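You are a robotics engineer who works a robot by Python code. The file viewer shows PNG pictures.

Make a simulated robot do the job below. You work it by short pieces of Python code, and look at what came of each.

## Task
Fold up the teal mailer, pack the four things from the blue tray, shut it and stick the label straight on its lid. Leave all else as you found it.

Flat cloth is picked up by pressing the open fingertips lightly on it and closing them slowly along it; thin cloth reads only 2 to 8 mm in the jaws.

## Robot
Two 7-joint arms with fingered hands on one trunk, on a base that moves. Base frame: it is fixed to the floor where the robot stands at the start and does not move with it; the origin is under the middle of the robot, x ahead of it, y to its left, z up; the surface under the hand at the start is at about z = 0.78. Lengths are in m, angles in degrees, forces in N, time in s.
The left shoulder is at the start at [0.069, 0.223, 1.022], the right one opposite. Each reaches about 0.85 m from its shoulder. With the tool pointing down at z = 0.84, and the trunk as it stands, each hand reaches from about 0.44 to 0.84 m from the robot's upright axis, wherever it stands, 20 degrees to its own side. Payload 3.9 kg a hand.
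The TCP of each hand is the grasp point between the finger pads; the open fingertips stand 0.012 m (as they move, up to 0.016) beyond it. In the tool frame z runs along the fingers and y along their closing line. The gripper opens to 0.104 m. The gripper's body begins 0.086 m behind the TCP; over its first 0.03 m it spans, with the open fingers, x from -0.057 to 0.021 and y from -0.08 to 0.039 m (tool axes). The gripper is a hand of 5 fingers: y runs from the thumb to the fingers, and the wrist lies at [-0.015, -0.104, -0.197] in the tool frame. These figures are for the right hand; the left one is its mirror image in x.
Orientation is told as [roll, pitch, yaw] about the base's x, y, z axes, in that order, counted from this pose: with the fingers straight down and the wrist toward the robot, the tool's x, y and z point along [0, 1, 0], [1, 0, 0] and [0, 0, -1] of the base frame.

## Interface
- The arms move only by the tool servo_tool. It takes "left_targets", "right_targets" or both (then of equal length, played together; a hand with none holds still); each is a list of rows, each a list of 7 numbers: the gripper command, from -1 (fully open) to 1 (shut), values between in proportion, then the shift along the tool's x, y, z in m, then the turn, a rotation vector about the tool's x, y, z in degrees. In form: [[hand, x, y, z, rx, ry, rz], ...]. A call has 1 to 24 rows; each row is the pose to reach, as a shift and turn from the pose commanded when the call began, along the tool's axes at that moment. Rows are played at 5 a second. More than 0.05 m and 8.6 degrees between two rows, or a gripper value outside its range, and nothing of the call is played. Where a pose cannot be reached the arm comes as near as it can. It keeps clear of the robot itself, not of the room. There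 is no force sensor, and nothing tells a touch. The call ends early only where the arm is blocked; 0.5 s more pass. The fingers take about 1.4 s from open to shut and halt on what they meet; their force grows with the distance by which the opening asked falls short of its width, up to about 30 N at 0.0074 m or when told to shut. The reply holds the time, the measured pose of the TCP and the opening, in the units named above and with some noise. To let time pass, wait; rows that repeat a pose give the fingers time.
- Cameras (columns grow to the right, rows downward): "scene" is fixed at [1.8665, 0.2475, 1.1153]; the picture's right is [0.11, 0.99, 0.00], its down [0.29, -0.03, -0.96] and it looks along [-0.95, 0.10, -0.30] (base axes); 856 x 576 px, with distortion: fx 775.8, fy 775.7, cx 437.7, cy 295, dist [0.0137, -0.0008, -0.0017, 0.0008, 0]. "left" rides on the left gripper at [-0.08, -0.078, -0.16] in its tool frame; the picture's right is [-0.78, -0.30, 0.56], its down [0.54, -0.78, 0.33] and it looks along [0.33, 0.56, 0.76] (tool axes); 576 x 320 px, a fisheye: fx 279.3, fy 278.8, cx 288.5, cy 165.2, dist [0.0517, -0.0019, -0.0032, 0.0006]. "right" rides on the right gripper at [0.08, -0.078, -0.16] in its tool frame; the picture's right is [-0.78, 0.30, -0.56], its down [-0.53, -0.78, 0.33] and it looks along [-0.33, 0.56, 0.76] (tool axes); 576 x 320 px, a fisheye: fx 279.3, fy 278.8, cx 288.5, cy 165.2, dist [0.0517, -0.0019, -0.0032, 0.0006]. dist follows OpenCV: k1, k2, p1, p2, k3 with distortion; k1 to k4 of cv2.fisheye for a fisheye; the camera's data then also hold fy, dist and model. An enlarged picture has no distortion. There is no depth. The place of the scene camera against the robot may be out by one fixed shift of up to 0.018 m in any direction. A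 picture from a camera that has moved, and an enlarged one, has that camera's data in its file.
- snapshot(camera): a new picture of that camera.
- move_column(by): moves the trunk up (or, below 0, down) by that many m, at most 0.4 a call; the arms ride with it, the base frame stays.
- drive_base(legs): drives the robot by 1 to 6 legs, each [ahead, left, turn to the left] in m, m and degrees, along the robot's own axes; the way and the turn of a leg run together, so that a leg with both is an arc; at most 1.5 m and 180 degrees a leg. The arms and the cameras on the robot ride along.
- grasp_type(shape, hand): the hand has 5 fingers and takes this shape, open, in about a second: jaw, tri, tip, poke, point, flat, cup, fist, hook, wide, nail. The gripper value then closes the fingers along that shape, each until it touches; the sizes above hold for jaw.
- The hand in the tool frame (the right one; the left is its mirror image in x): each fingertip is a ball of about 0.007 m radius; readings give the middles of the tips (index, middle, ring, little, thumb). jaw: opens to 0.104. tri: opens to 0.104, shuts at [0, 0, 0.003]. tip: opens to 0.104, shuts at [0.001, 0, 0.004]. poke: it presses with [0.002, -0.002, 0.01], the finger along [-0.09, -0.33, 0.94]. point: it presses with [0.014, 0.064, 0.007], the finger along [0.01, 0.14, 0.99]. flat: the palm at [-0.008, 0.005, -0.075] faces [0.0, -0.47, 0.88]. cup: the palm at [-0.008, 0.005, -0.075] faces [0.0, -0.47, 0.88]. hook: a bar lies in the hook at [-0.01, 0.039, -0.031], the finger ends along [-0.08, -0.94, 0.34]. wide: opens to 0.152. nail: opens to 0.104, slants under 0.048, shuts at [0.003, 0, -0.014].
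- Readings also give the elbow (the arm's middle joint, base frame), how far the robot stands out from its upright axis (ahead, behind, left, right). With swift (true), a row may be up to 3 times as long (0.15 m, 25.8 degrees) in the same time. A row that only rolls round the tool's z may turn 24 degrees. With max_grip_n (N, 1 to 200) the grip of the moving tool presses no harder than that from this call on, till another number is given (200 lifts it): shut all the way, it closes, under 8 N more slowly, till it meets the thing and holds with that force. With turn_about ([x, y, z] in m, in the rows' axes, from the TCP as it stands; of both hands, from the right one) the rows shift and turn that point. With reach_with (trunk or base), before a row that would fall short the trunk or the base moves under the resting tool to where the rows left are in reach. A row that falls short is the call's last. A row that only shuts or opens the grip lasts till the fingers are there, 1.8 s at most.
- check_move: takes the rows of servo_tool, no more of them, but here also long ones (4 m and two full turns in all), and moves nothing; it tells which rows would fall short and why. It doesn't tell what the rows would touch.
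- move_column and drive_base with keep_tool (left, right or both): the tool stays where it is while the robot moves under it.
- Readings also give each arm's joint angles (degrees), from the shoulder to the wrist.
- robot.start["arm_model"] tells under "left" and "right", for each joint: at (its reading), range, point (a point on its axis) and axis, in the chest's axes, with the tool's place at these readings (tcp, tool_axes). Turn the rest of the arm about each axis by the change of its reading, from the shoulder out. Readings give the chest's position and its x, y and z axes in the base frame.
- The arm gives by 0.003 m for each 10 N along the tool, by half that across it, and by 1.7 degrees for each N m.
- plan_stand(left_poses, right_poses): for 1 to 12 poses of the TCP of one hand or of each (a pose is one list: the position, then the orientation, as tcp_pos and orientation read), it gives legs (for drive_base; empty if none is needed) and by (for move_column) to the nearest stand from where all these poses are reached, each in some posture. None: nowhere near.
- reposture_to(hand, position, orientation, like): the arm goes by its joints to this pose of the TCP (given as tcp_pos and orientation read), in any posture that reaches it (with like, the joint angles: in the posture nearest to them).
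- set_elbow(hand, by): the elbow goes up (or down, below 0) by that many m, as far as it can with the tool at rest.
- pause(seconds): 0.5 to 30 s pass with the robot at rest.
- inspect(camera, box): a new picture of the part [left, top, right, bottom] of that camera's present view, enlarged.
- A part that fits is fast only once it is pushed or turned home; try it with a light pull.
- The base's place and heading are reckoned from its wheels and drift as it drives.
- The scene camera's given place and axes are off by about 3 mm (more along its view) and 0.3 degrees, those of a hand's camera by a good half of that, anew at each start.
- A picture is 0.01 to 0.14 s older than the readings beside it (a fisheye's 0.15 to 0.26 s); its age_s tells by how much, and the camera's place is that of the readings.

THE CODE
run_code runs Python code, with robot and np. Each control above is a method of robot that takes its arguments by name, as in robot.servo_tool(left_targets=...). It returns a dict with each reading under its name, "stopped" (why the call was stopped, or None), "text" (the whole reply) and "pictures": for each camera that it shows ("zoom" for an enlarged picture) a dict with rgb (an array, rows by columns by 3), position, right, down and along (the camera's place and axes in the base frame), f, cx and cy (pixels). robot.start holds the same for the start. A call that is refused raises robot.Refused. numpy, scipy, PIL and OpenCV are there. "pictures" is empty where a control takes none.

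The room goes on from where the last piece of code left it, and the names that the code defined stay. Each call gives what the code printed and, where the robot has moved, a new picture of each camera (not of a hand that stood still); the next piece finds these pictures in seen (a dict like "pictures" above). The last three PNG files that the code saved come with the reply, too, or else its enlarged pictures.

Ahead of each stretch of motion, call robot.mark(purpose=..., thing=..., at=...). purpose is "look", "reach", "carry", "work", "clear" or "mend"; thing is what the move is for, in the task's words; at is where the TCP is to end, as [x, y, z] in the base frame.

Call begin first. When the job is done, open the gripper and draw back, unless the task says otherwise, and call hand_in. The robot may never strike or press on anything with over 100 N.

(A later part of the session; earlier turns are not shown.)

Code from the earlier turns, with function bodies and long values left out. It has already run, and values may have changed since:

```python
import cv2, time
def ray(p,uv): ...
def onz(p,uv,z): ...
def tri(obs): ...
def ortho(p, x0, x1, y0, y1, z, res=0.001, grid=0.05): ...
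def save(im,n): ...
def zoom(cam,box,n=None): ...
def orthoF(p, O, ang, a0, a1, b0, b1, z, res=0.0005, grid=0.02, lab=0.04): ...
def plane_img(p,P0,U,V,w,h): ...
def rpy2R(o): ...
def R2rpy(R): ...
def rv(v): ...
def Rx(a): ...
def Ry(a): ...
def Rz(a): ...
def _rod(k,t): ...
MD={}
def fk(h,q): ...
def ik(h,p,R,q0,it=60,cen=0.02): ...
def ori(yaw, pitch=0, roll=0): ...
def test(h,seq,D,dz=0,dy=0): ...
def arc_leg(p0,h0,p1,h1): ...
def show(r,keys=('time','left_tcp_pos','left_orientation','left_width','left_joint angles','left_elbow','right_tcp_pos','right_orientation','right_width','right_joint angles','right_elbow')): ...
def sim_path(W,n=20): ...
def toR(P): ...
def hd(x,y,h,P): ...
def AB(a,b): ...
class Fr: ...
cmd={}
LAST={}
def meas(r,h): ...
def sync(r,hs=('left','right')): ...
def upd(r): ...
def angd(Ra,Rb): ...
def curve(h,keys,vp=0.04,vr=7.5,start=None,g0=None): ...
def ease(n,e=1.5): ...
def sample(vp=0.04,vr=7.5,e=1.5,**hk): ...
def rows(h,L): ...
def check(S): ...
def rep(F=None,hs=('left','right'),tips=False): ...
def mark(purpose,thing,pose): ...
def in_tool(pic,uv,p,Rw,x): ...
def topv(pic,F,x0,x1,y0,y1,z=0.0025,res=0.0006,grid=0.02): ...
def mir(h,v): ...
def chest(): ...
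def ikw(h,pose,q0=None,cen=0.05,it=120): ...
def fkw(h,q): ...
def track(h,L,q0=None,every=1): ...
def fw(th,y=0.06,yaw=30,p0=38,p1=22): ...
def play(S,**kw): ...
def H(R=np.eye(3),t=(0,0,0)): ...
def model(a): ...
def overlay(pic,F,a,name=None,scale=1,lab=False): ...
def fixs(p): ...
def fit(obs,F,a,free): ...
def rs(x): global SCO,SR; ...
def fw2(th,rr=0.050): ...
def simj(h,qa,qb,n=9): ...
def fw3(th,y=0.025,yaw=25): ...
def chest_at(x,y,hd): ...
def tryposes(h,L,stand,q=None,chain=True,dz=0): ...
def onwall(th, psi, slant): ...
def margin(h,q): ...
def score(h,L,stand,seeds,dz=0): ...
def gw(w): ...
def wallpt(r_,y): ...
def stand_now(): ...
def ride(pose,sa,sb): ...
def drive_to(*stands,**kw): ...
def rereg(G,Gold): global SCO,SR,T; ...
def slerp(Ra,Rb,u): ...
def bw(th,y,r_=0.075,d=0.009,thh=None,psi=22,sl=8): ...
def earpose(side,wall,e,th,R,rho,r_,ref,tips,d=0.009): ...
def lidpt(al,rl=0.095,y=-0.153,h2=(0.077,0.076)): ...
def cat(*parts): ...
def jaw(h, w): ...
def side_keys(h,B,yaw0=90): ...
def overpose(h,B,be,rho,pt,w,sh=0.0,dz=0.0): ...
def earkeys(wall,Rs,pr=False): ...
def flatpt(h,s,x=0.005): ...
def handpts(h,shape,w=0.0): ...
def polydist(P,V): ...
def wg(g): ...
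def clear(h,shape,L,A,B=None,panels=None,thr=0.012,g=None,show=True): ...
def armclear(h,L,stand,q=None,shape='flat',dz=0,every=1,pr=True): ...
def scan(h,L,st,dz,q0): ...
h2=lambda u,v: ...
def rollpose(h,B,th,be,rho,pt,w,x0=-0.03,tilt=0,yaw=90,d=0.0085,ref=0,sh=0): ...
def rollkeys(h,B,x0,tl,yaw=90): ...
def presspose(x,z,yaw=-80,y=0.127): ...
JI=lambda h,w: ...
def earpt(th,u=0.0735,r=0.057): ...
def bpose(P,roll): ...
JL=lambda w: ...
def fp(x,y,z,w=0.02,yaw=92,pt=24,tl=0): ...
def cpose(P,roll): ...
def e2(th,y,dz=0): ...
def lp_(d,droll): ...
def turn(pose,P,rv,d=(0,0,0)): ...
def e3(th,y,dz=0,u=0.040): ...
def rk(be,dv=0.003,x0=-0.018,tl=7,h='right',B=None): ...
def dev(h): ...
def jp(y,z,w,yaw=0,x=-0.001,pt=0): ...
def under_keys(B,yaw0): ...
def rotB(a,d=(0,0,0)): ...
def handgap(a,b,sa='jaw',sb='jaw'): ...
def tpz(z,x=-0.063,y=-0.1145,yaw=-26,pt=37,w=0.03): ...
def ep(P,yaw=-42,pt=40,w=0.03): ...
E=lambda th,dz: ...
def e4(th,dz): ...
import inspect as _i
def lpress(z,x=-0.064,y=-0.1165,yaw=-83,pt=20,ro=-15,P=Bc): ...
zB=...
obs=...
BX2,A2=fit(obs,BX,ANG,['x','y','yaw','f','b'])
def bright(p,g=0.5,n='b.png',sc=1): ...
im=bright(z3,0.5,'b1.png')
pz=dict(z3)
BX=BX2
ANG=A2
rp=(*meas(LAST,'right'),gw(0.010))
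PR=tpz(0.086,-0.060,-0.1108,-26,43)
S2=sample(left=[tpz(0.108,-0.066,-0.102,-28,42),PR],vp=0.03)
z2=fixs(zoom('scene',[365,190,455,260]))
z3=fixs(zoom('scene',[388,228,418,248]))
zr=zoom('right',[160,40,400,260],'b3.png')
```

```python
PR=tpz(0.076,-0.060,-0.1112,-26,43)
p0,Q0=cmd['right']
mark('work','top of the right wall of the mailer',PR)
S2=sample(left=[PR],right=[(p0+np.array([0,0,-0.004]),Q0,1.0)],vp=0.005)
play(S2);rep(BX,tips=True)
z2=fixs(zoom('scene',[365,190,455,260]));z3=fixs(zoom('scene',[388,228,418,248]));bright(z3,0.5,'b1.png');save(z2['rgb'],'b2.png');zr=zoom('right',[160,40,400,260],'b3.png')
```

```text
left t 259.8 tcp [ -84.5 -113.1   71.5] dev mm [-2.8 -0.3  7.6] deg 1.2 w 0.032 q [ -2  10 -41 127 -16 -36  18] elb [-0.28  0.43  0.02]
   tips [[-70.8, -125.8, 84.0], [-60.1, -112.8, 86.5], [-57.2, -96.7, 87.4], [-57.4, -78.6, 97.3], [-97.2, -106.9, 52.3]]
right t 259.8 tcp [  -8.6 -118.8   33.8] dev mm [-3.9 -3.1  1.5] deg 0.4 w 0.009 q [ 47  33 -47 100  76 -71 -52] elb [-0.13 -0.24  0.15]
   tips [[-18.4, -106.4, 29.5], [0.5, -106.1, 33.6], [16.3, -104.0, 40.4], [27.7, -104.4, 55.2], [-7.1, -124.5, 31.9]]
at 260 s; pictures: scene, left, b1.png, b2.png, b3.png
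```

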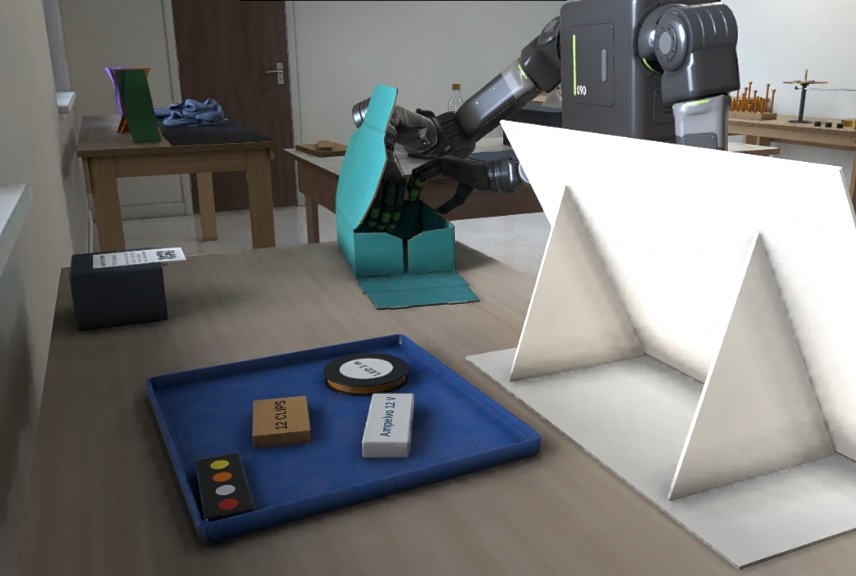

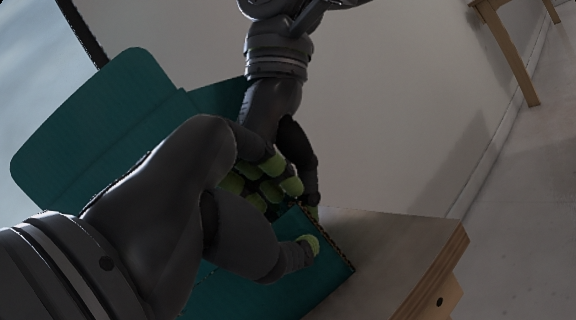

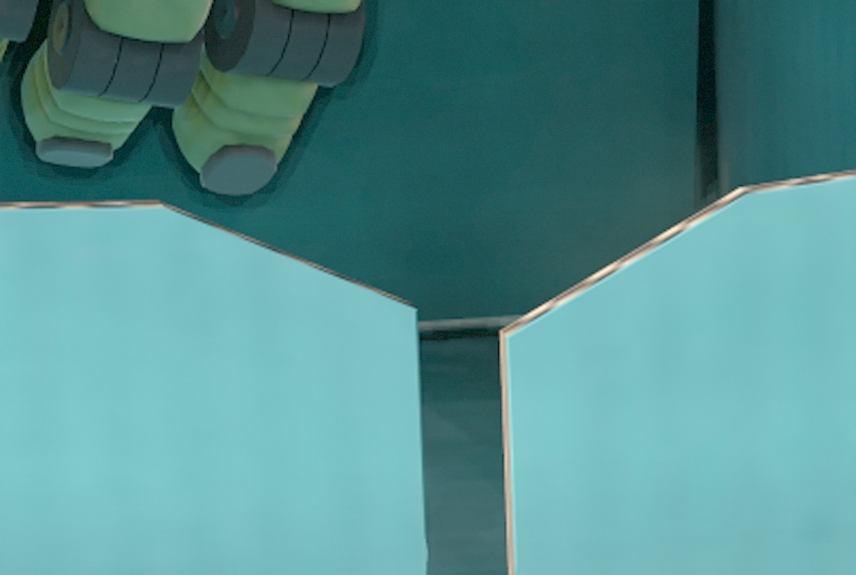

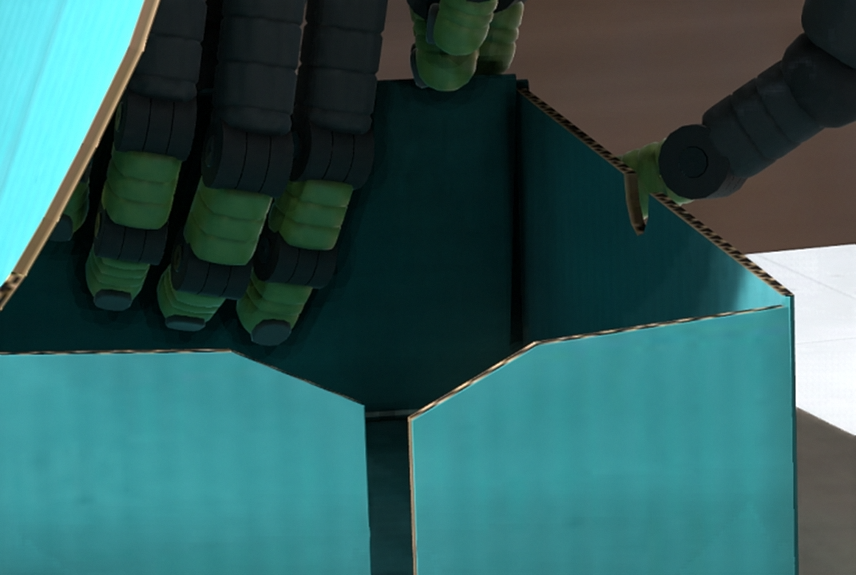

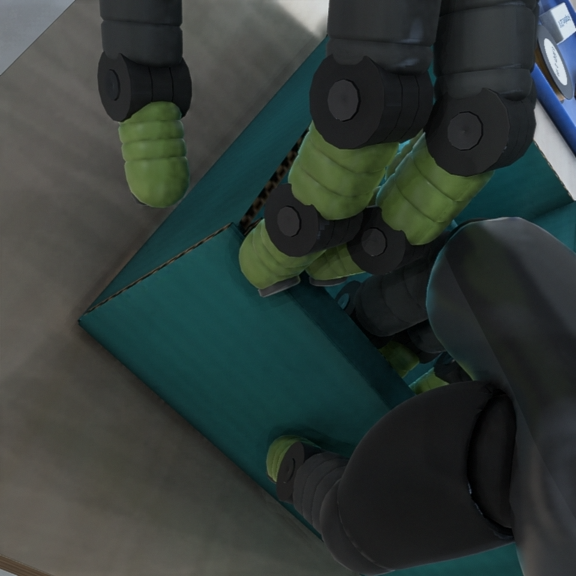

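```python
PR=tpz(0.0715,-0.059,-0.1108,-26,43)
p0,Q0=cmd['right']
S2=sample(left=[PR],right=[(p0+np.array([0,0,-0.001]),Q0,1.0)],vp=0.003)
play(S2,max_grip_n=12);rep(BX,tips=True)
z2=fixs(zoom('scene',[365,190,455,260]));z3=fixs(zoom('scene',[388,228,418,248]));bright(z3,0.5,'b1.png');save(z2['rgb'],'b2.png');zB=fixs(zoom('scene',[360,130,540,290],'b3.png'))
```

```text
left t 261.0 tcp [ -83.6 -112.8   71.9] dev mm [-2.8 -0.4 12.5] deg 2.0 w 0.0306 q [ -2  10 -41 126 -16 -35  18] elb [-0.29  0.43  0.03]
   tips [[-70.0, -125.5, 84.6], [-60.6, -111.3, 86.6], [-56.4, -96.3, 88.1], [-56.7, -78.2, 97.9], [-96.1, -106.7, 52.5]]
right t 261.0 tcp [  -9.2 -119.    33.7] dev mm [-4.6 -3.3  2.4] deg 0.3 w 0.0122 q [ 47  32 -47  99  76 -71 -52] elb [-0.13 -0.24  0.15]
   tips [[-17.2, -107.1, 28.5], [-0.1, -106.3, 33.5], [15.4, -104.0, 39.6], [27.1, -104.6, 55.1], [-6.7, -125.7, 32.4]]
at 261 s; pictures: scene, right, b1.png, b2.png, b3.png
```

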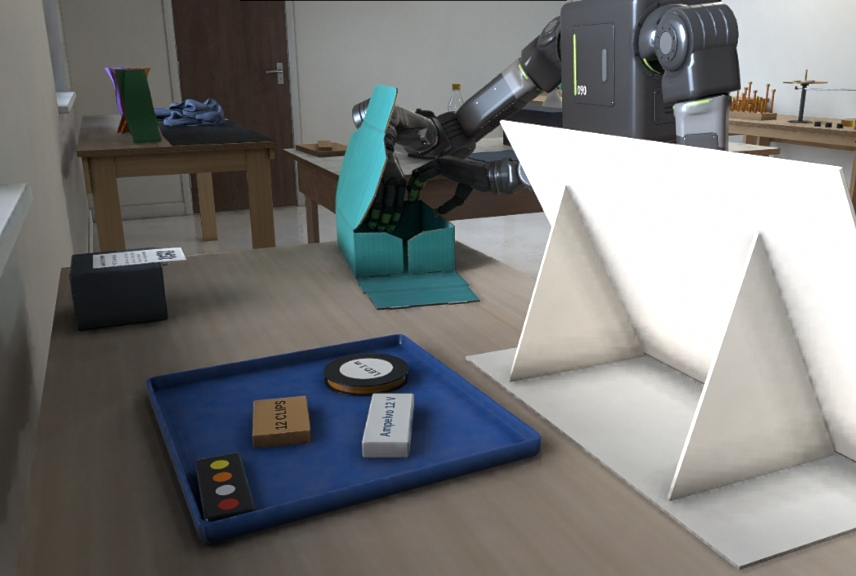

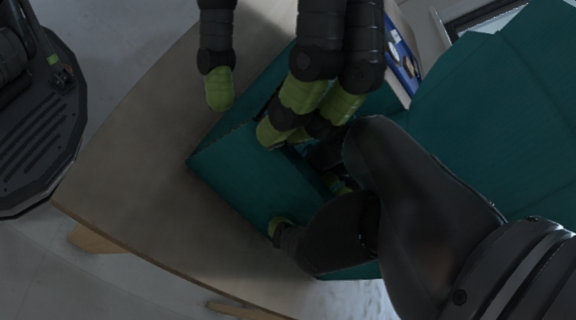

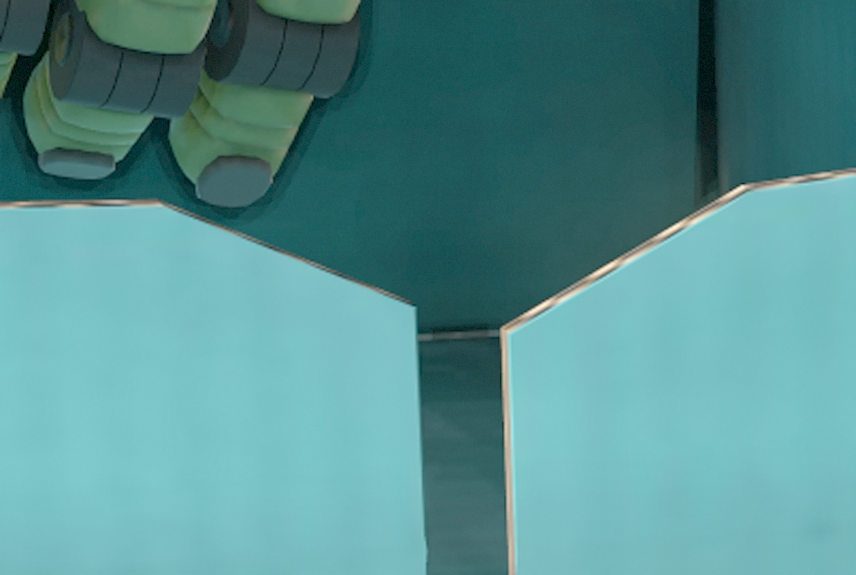

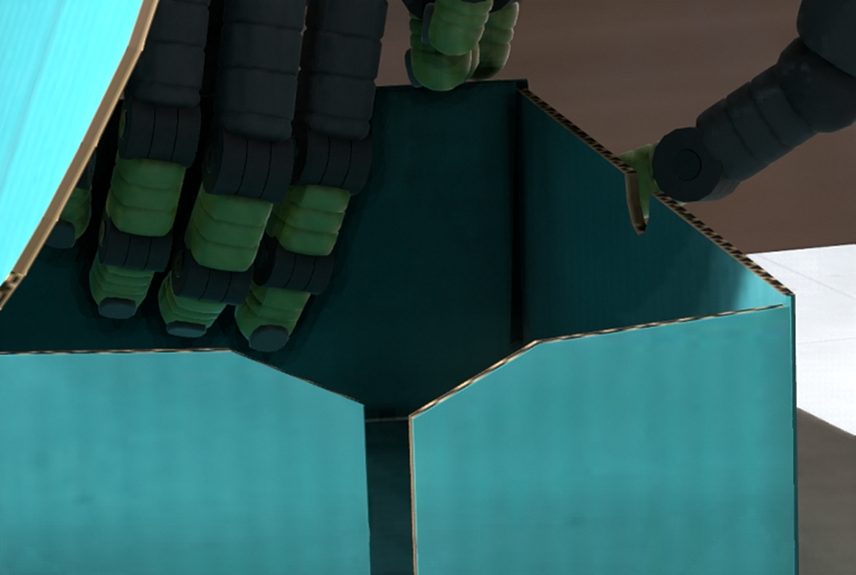

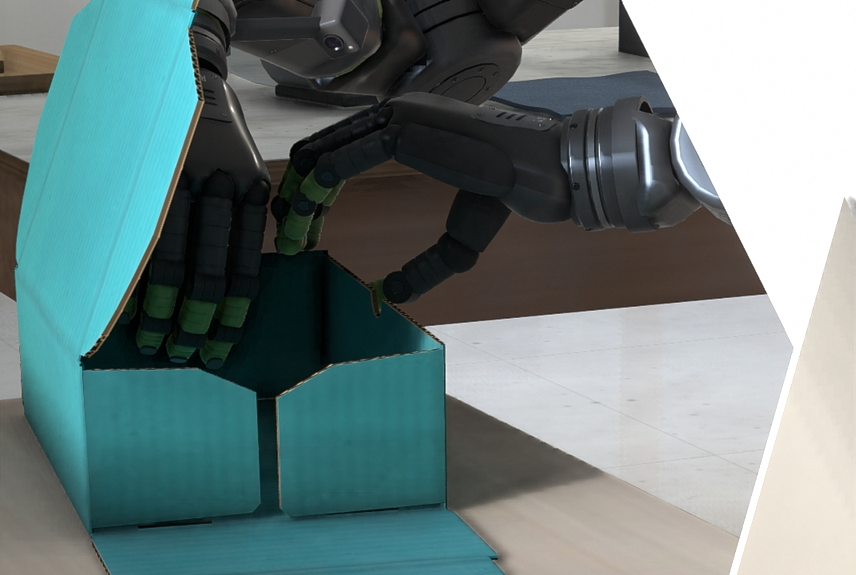

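```python
z3a=z3
PR=tpz(0.069,-0.059,-0.1105,-26,43)
p0,Q0=cmd['right']
S2=sample(left=[PR],right=[(p0+np.array([0,0,-0.001]),Q0,1.0)],vp=0.004)
play(S2,max_grip_n=8);rep(BX,tips=True)
z2=fixs(zoom('scene',[365,190,455,260]));z3=fixs(zoom('scene',[388,228,418,248]));save(z2['rgb'],'b2.png')
im=np.hstack([(255*(z['rgb'][270:400,380:560]/255.)**0.5).astype(np.uint8) for z in (z3a,z3)]);save(cv2.resize(im,None,fx=3,fy=3,interpolation=cv2.INTER_CUBIC),'b1.png')
```

```text
left t 261.7 tcp [ -83.8 -113.    71.6] dev mm [-3.  -0.9 14.7] deg 2.2 w 0.0311 q [ -2  10 -41 126 -16 -35  18] elb [-0.29  0.43  0.03]
   tips [[-70.3, -125.6, 84.3], [-60.9, -111.4, 86.4], [-56.7, -96.5, 87.9], [-57.1, -78.3, 97.7], [-96.2, -106.9, 52.1]]
right t 261.7 tcp [  -8.9 -117.1   33.5] dev mm [-4.2 -1.3  3.2] deg 0.3 w 0.0124 q [ 47  32 -47  99  76 -71 -52] elb [-0.13 -0.24  0.15]
   tips [[-16.8, -105.5, 30.3], [0.2, -104.3, 33.3], [15.7, -102.1, 39.4], [27.4, -102.6, 54.9], [-5.2, -124.8, 31.3]]
at 262 s; pictures: scene, b2.png, b1.png
```

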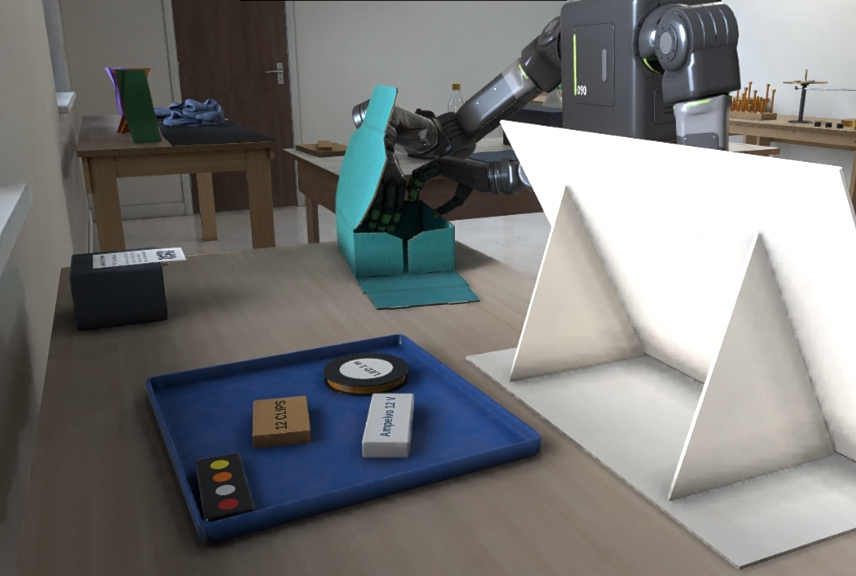

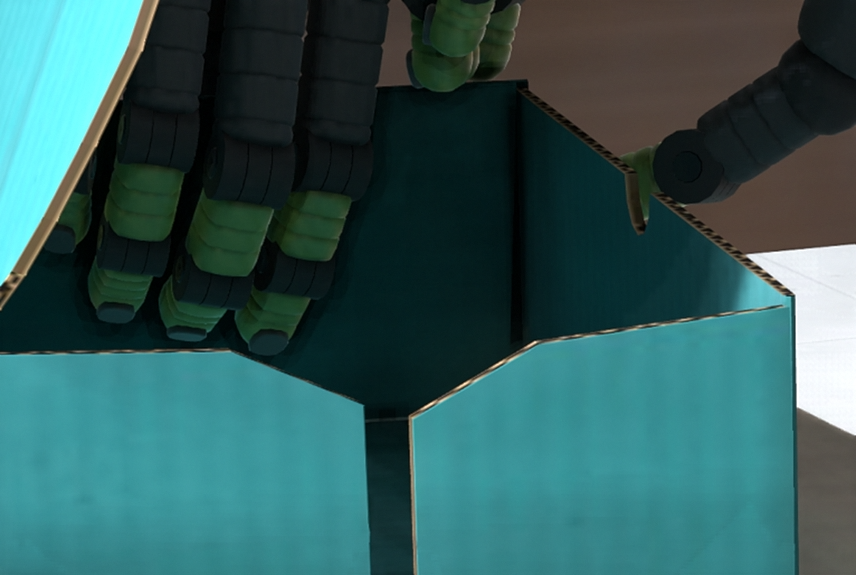

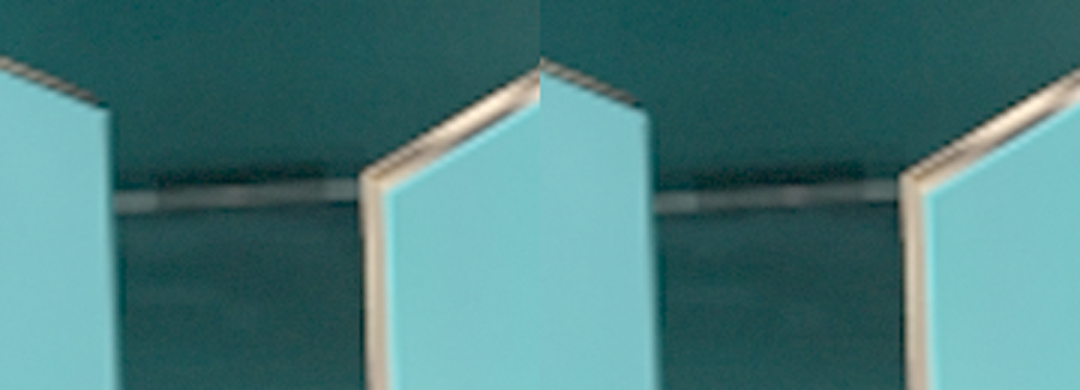

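```python
zB=fixs(zoom('scene',[360,130,540,290]));zr=zoom('right',[160,40,400,260])
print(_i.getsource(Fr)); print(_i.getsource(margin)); print([ (j['range']) for j in robot.start['arm_model']['left']['joints']] if 'joints' in robot.start['arm_model']['left'] else robot.start['arm_model']['left'])
```

```text
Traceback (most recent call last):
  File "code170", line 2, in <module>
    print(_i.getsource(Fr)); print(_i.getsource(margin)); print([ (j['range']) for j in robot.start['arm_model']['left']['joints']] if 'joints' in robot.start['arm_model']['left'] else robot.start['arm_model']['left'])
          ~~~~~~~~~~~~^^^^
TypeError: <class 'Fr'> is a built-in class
at 262 s; pictures: 473_zoom.png, 474_zoom.png
```

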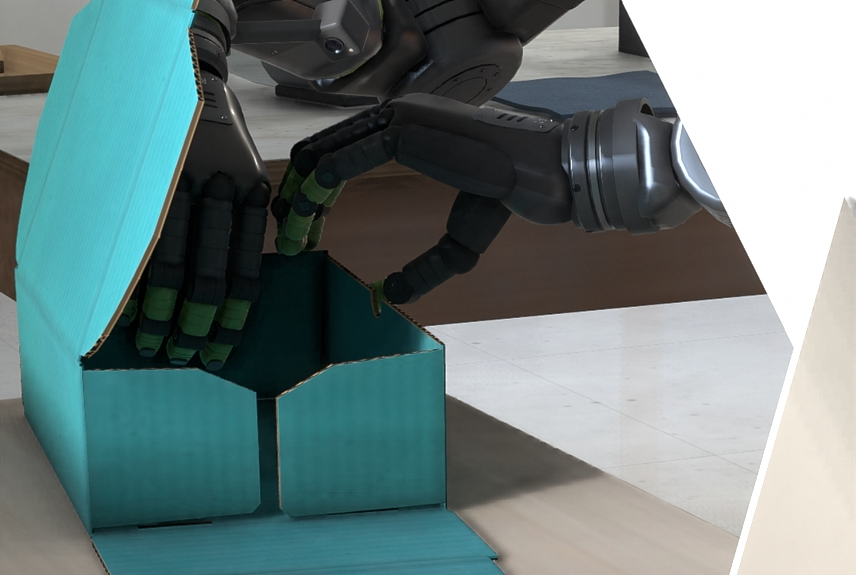

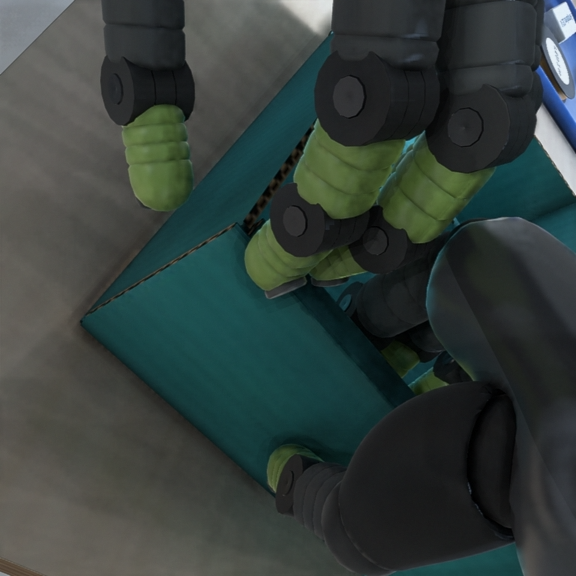

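```python
print(JL if not callable(JL) else '')
am=robot.start['arm_model']['left']; print({k:(v['range'] if isinstance(v,dict) and 'range' in v else None) for k,v in am.items()} if isinstance(am,dict) else am)
print([j['range'] for j in am['joints']] if 'joints' in am else '')
obs=[(zB,(91,533),'b',3),(zB,(83,360),'b',2),(zB,(447,506),'f',0),(zB,(444,345),'f',1),(zB,(17,269),'b',1),(zr,(81,320),'sr',0),(zr,(243,229),'f',2),(zB,(328,255),'f',2),(zB,(497,559),'sl',2)]
BX2,A2=fit(obs,BX,ANG,['x','y','yaw','f','b'])
A2['rr']=90;A2['ir']=90
overlay(zB,BX2,A2,'o1.png')
BX=BX2;ANG=A2
rep(BX,tips=True)
def lidp(phi,s,y,yaw=-12,pt=55,w=0.06,h='left',d=0.0085):
    f=np.radians(phi);return (*BX.pose([0.079+s*np.cos(f)-d*np.sin(f),y,0.0762+s*np.sin(f)+d*np.cos(f)],ori(yaw,pt),jaw(h,w)[0]),gw(w))
rp=(*meas(LAST,'right'),gw(0.010))
K=[tpz(0.10,-0.062,-0.108,-26,43),tpz(0.15,-0.04,-0.06,-20,50,0.045),lidp(116,0.125,-0.02),lidp(90,0.125,-0.02),lidp(62,0.125,-0.02)]
S=sample(left=K,vp=0.035)
print(len(S['left']),[handgap(k,rp)[0] for k in S['left']])
armclear('left',S['left'],stand_now(),shape='jaw',every=2);
for k,ph in zip(K[1:],(111,111,90,62)): print(ph);clear('left','jaw',[k],dict(ANG,lid=ph-ANG['b']),thr=0.015)
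```

```text
{'at': None, 'range': None, 'point': None, 'axis': None, 'slides': None, 'tcp': None, 'tool_axes': None}

fit {'x': -5.6, 'y': -0.8, 'yaw': 2.6, 'f': -0.5, 'b': -0.3} -> {'f': 90.3, 'b': 88.7} T [0.1557 0.1716] -9.0 res [ 0.8 -0.4  0.2  1.1 -1.   1.   0.5 -0.7 -0.3 -2.1  0.2 -0.9  0.  -1.
 -1.4 -2.1 -0.3 -1.2]
left t 261.7 tcp [ -83.2 -108.5   71.6] dev mm [-3.1 -0.7 14.7] deg 2.2 w 0.0311 q [ -2  10 -41 126 -16 -35  18] elb [-0.29  0.43  0.03]
   tips [[-70.3, -121.8, 84.3], [-60.3, -108.0, 86.4], [-55.4, -93.2, 87.9], [-54.9, -75.1, 97.7], [-95.3, -101.8, 52.1]]
right t 261.7 tcp [  -8.5 -116.    33.5] dev mm [-4.3 -1.1  3.2] deg 0.3 w 0.0124 q [ 47  32 -47  99  76 -71 -52] elb [-0.13 -0.24  0.15]
   tips [[-15.9, -104.1, 30.3], [1.1, -103.7, 33.3], [16.7, -102.1, 39.4], [28.3, -103.2, 54.9], [-5.2, -123.9, 31.3]]
10 [7, 5, 12, 34, 54, 65, 62, 64, 69, 60]
  0 [ -1.   9. -41. 127. -17. -39.  18.] err 0.000 m 17 elb [-0.29  0.42  0.03] wr [-0.1   0.21  0.15] sign 345 table 999
  2 [ -2.   8. -38. 133. -21. -41.  20.] err 0.000 m 11 elb [-0.29  0.42  0.03] wr [-0.11  0.23  0.17] sign 350 table 999
  4 [  1.   7. -32. 132. -23. -38.  23.] err 0.000 m 12 elb [-0.27  0.41  0.03] wr [-0.08  0.25  0.18] sign 338 table 999
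  6 [ 11.   5. -29. 124. -21. -40.  24.] err 0.000 m 19 elb [-0.22  0.4   0.03] wr [-0.02  0.24  0.2 ] sign 309 table 139
  8 [ 20.   4. -28. 112. -19. -36.  26.] err 0.000 m 26 elb [-0.17  0.39  0.04] wr [0.04 0.23 0.2 ] sign 281 table 92
  9 [ 22.   4. -28. 109. -19. -34.  27.] err 0.000 m 26 elb [-0.16  0.39  0.05] wr [0.05 0.22 0.19] sign 277 table 76
111
111
  0 ['lid-fing 12']
90
  0 ['lid-fing 2']
62
  0 ['lid-fing 2']
at 262 s; pictures: o1.png
```

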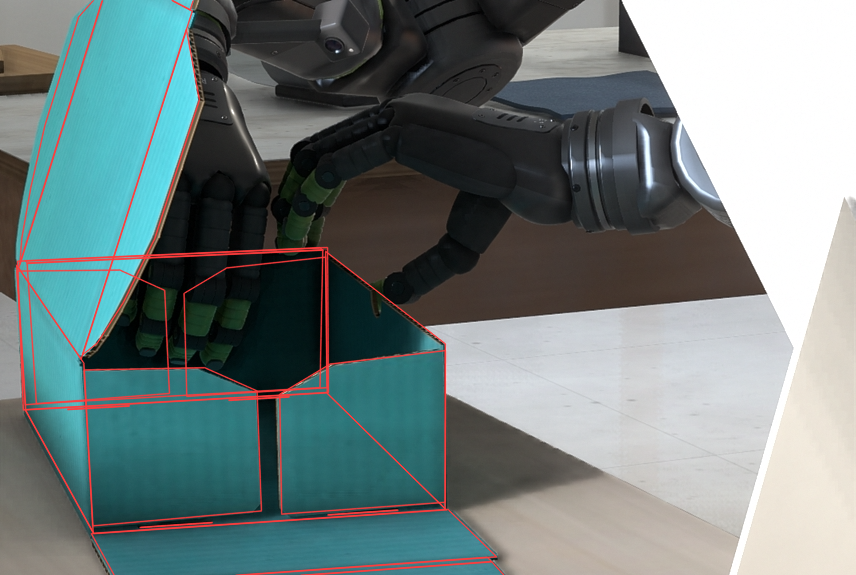

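```python
K=[tpz(0.10,-0.068,-0.103,-26,43),tpz(0.15,-0.045,-0.06,-20,50,0.045),lidp(118,0.125,-0.02)]
S=sample(left=K,vp=0.04)
print([handgap(k,rp)[0] for k in S['left']])
mark('reach','lid of the mailer',K[-1])
play(S,max_grip_n=200);rep(BX,tips=True)
z3=fixs(zoom('scene',[388,228,418,248]));bright(z3,0.5,'b1.png');zB=fixs(zoom('scene',[360,130,540,290],'b3.png'))
```

```text
[11, 14, 20, 40, 57, 64]
left t 263.4 tcp [-14.5 -25.9 155.2] dev mm [-1.1 -0.2  0.6] deg 0.2 w 0.0591 q [  7  12 -37 130 -33 -42  37] elb [-0.23  0.44  0.03]
   tips [[8.6, -35.9, 183.4], [11.8, -20.0, 182.6], [13.0, -3.4, 186.3], [7.8, 13.6, 195.0], [-34.3, -21.9, 122.8]]
right t 263.4 tcp [  -6.8 -117.7   31.5] dev mm [-2.5 -2.8  1.2] deg 0.2 w 0.0106 q [ 47  32 -47  99  76 -71 -52] elb [-0.13 -0.24  0.15]
   tips [[-14.6, -105.0, 27.0], [3.8, -105.2, 31.6], [18.5, -103.8, 37.4], [30.1, -104.8, 52.9], [-4.5, -126.0, 29.2]]
at 263 s; pictures: scene, left, b1.png, b3.png
```

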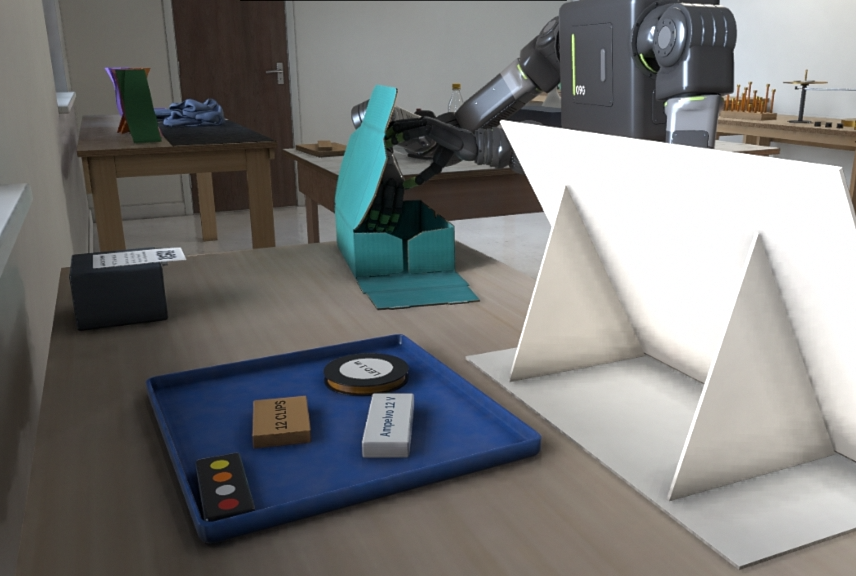

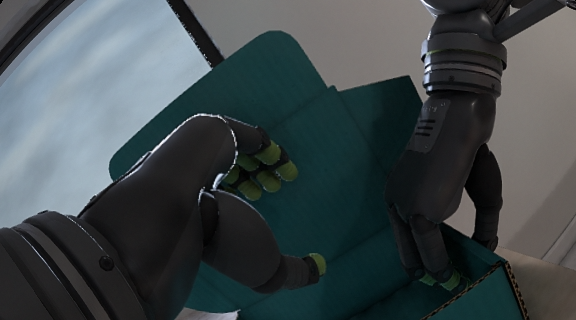

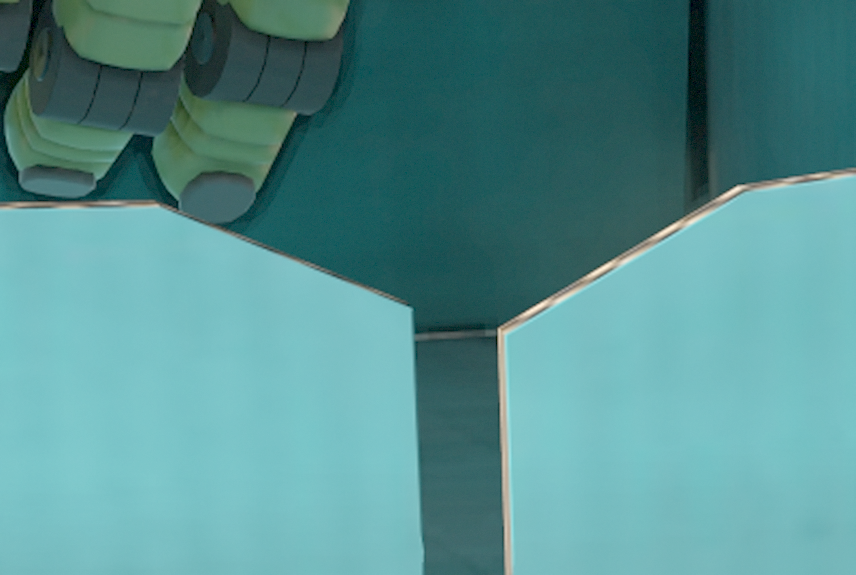

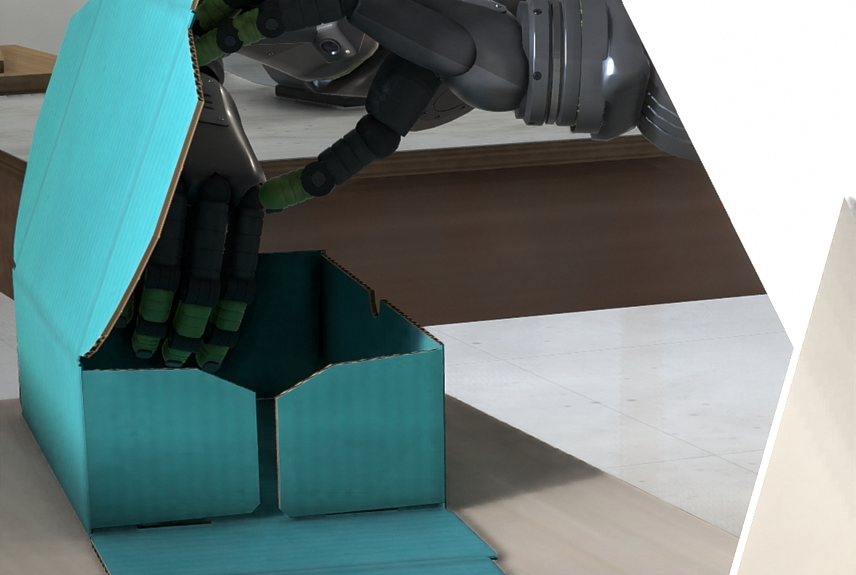

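```python
K=[lidp(105,0.125,-0.02),lidp(90,0.125,-0.02),lidp(78,0.125,-0.02)]
S=sample(left=K,vp=0.022,right=[(*cmd['right'],1.0)])
mark('work','lid of the mailer',lidp(62,0.125,-0.02))
play(S,max_grip_n=24);rep(BX)
zB=fixs(zoom('scene',[330,110,540,290],'b3.png'))
overlay(zB,BX,dict(ANG,lid=78-ANG['b']),'o1.png')
```

```text
left t 264.9 tcp [ 70.6 -25.3 172.6] dev mm [0.2 0.4 0.4] deg 0.2 w 0.0596 q [ 23  12 -37 117 -26 -43  41] elb [-0.15  0.43  0.05]
right t 264.9 tcp [  -6.4 -116.9   32.1] dev mm [-2.1 -2.1  1.8] deg 0.2 w 0.0081 q [ 47  32 -47  99  76 -71 -52] elb [-0.13 -0.24  0.15]
at 265 s; pictures: scene, left, b3.png, o1.png
```

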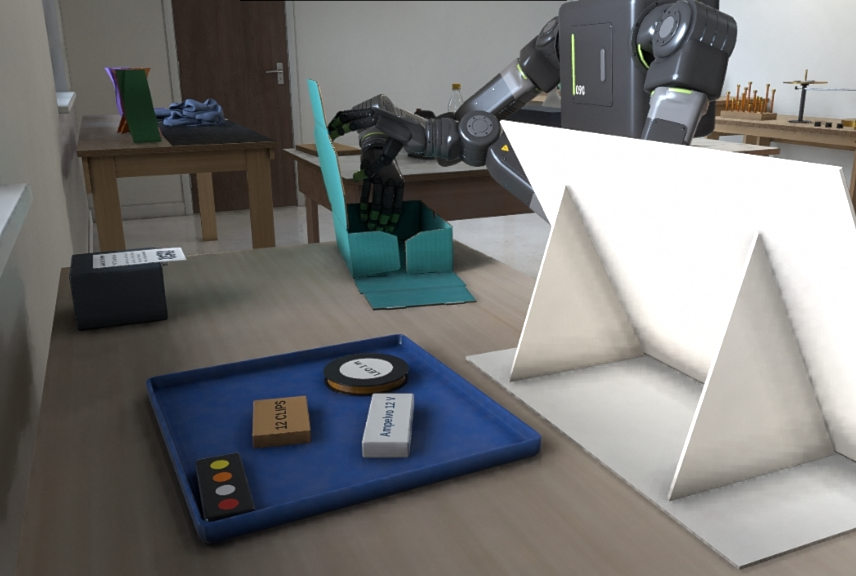

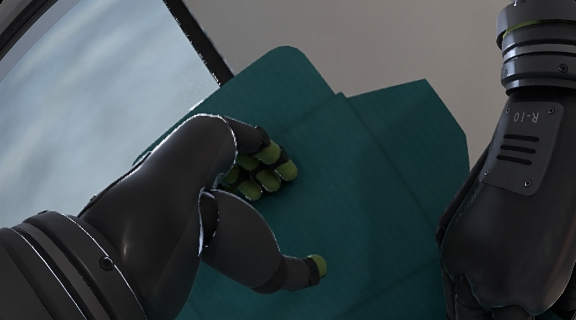

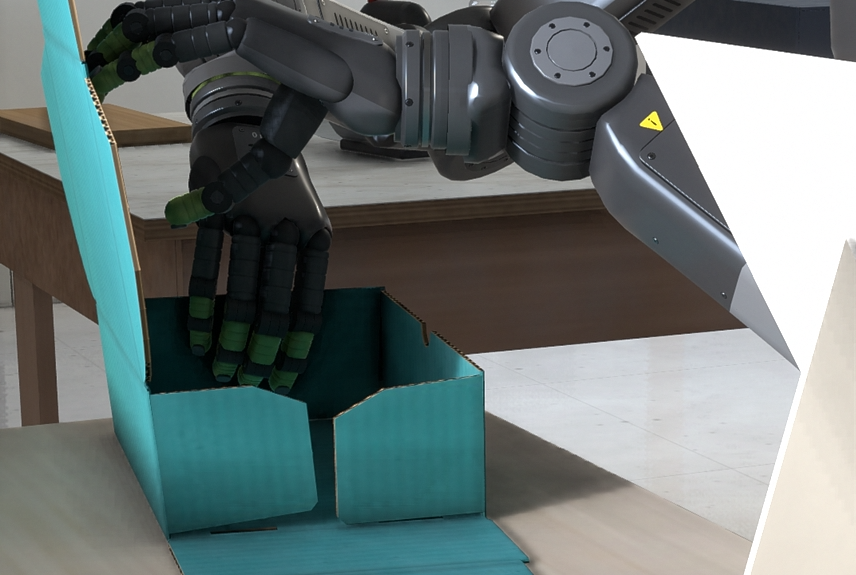

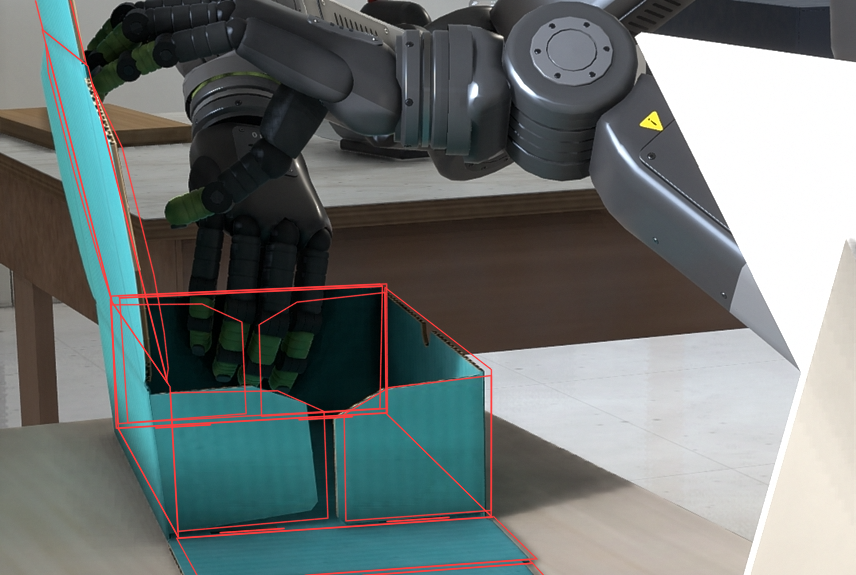

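```python
z3=fixs(zoom('scene',[388,228,418,248]));bright(z3,0.5,'b1.png');z2=fixs(zoom('scene',[335,190,425,250]));bright(z2,0.7,'b2.png')
```

```text
at 265 s; pictures: b1.png, b2.png
```

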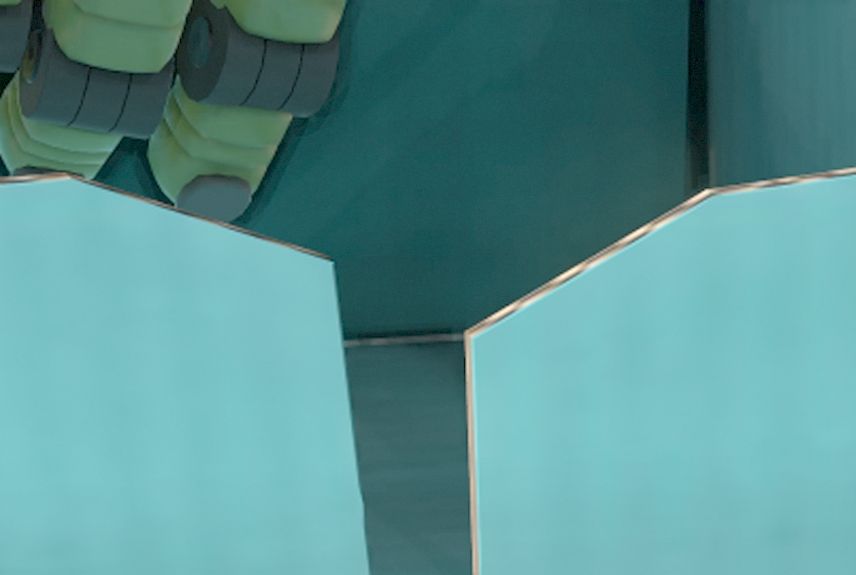

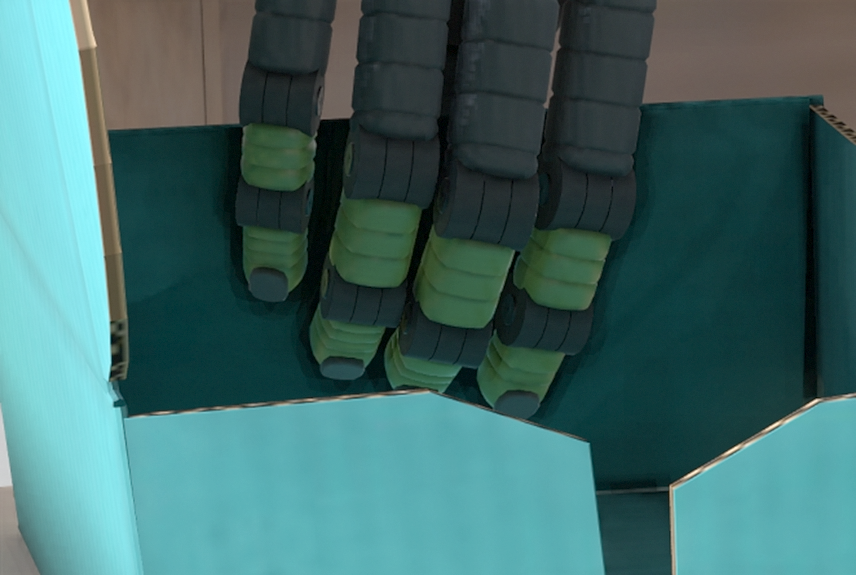

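```python
def lidp(phi,s,y,yaw=-12,pt=55,w=0.06,h='left',d=0.0085,b=90):
    f=np.radians(phi);bb=np.radians(b);return (*BX.pose([0.079+0.075*np.cos(bb)+s*np.cos(f)-d*np.sin(f),y,0.00125+0.075*np.sin(bb)+s*np.sin(f)+d*np.cos(f)],ori(yaw,pt),jaw(h,w)[0]),gw(w))
K=[lidp(70,0.125,-0.02,b=83),lidp(57,0.125,-0.02,b=83)]
S=sample(left=K,vp=0.02)
armclear('left',S['left'],stand_now(),shape='jaw',every=3)
play(S);rep(BX)
z3=fixs(zoom('scene',[388,228,418,248]));bright(z3,0.5,'b1.png')
zB=fixs(zoom('scene',[270,90,510,290]))
overlay(zB,BX,dict(ANG,b=83,lid=57-83),'o1.png')
```

```text
0 [ 24.  13. -36. 115. -25. -42.  41.] err 0.000 m 28 elb [-0.14  0.43  0.06] wr [0.03 0.23 0.2 ] sign 234 table 85
  3 [ 28.  11. -36. 105. -26. -36.  44.] err 0.000 m 34 elb [-0.12  0.42  0.06] wr [0.07 0.22 0.18] sign 230 table 69
left t 266.1 tcp [124.3 -25.8 156.4] dev mm [ 1.4 -0.1 -0.7] deg 0.2 w 0.0598 q [ 28  11 -36 105 -26 -36  43] elb [-0.12  0.42  0.06]
right t 266.1 tcp [  -6.3 -116.9   32. ] dev mm [-2.  -2.1  1.7] deg 0.3 w 0.0081 q [ 47  32 -47  99  76 -71 -52] elb [-0.13 -0.24  0.15]
at 266 s; pictures: scene, left, b1.png, o1.png
```

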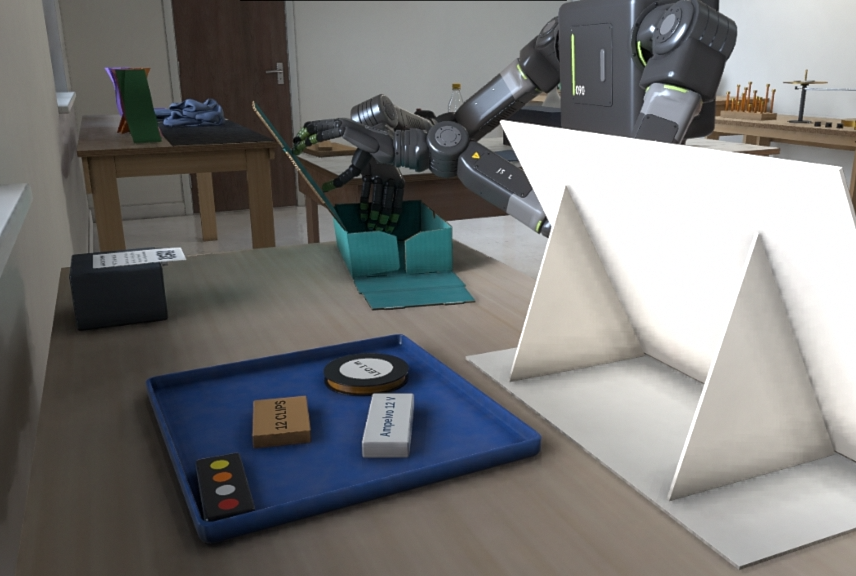

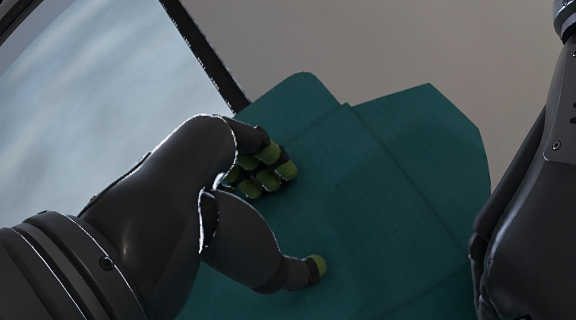

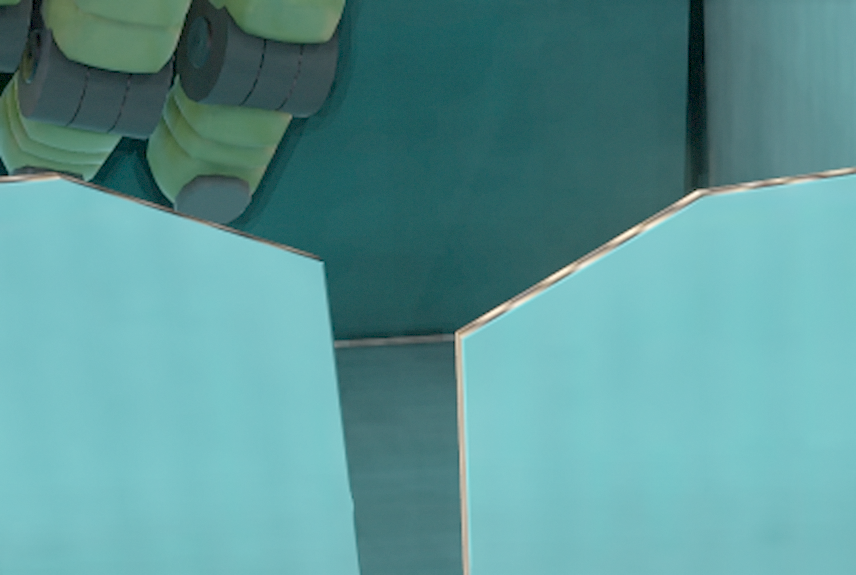

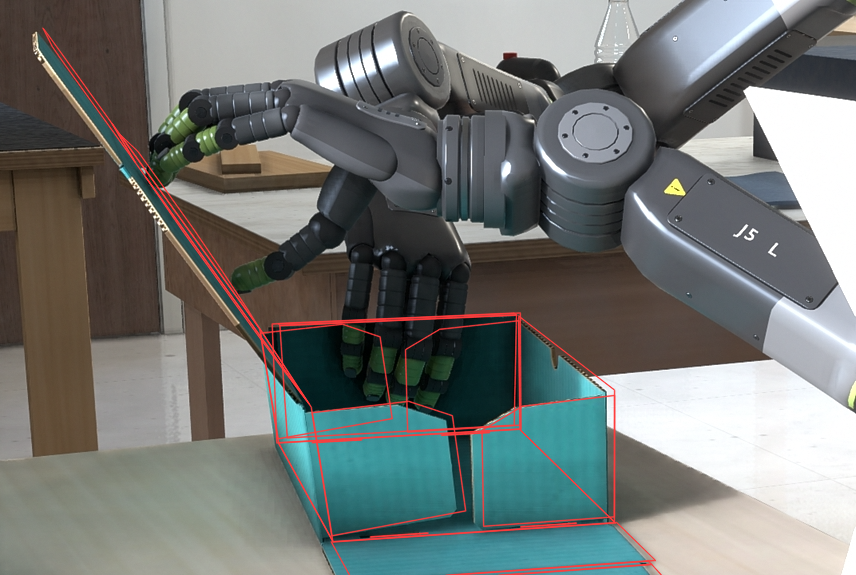

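```python
K=[lidp(75,0.125,-0.015,b=83),lidp(92,0.125,-0.005,-15,b=85),lidp(104,0.12,0.015,-20,52,b=88)]
S=sample(left=K,vp=0.035)
mark('clear','lid of the mailer',K[-1])
play(S);rep(BX)
zB=fixs(zoom('scene',[300,70,540,290]))
overlay(zB,BX,dict(ANG,b=83,lid=0),'o1.png')
```

```text
left t 267.6 tcp [ 16.8  12.7 161.8] dev mm [ 0.6 -0.9 -2.1] deg 0.1 w 0.0598 q [ 19  29 -36 128 -12 -40  42] elb [-0.17  0.53  0.07]
right t 267.6 tcp [  -6.6 -117.    32.1] dev mm [-2.3 -2.1  1.8] deg 0.3 w 0.0075 q [ 47  32 -47  99  76 -71 -52] elb [-0.13 -0.24  0.15]
at 268 s; pictures: scene, left, o1.png
```

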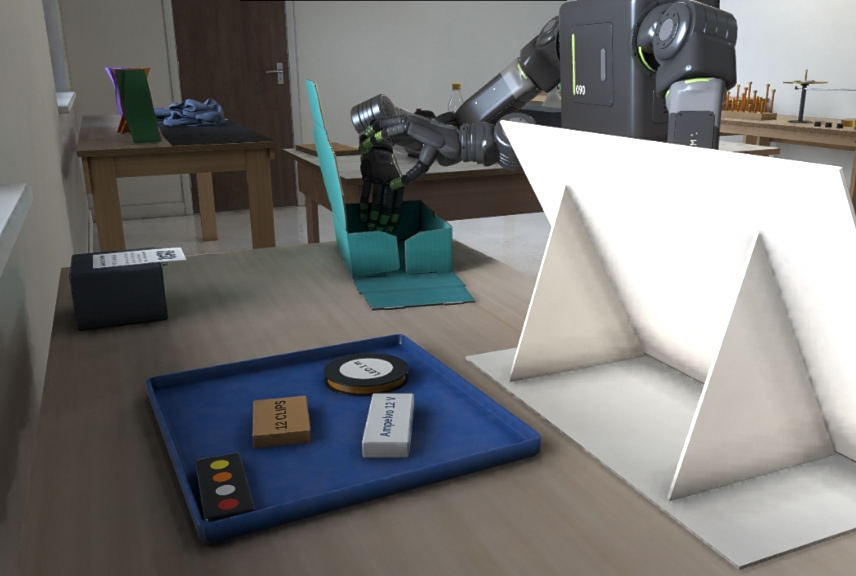

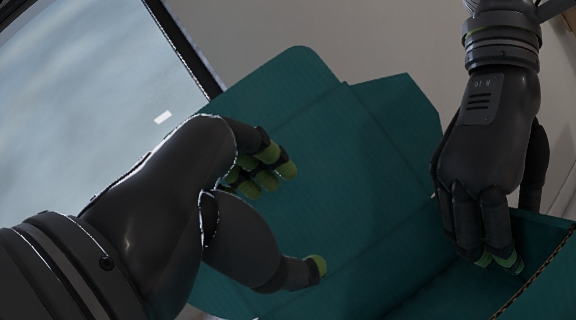

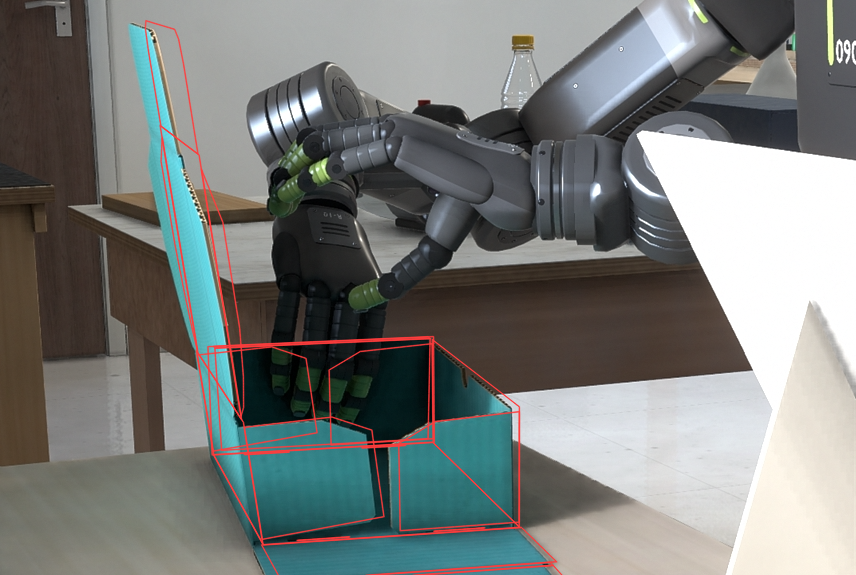

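```python
zB=fixs(zoom('scene',[340,150,520,310]));zr=zoom('right',[160,40,400,260])
print(MD['left']['rng'].T, MD['right']['rng'].T)
```

```text
[[ -66.  -23. -147.    2. -164. -115. -172.]
 [ 170.  147.  147.  144.  164.  115.  172.]] [[ -66.  -23. -147.    2. -164. -115. -172.]
 [ 170.  147.  147.  144.  164.  115.  172.]]
at 268 s; pictures: 491_zoom.png, 492_zoom.png
```

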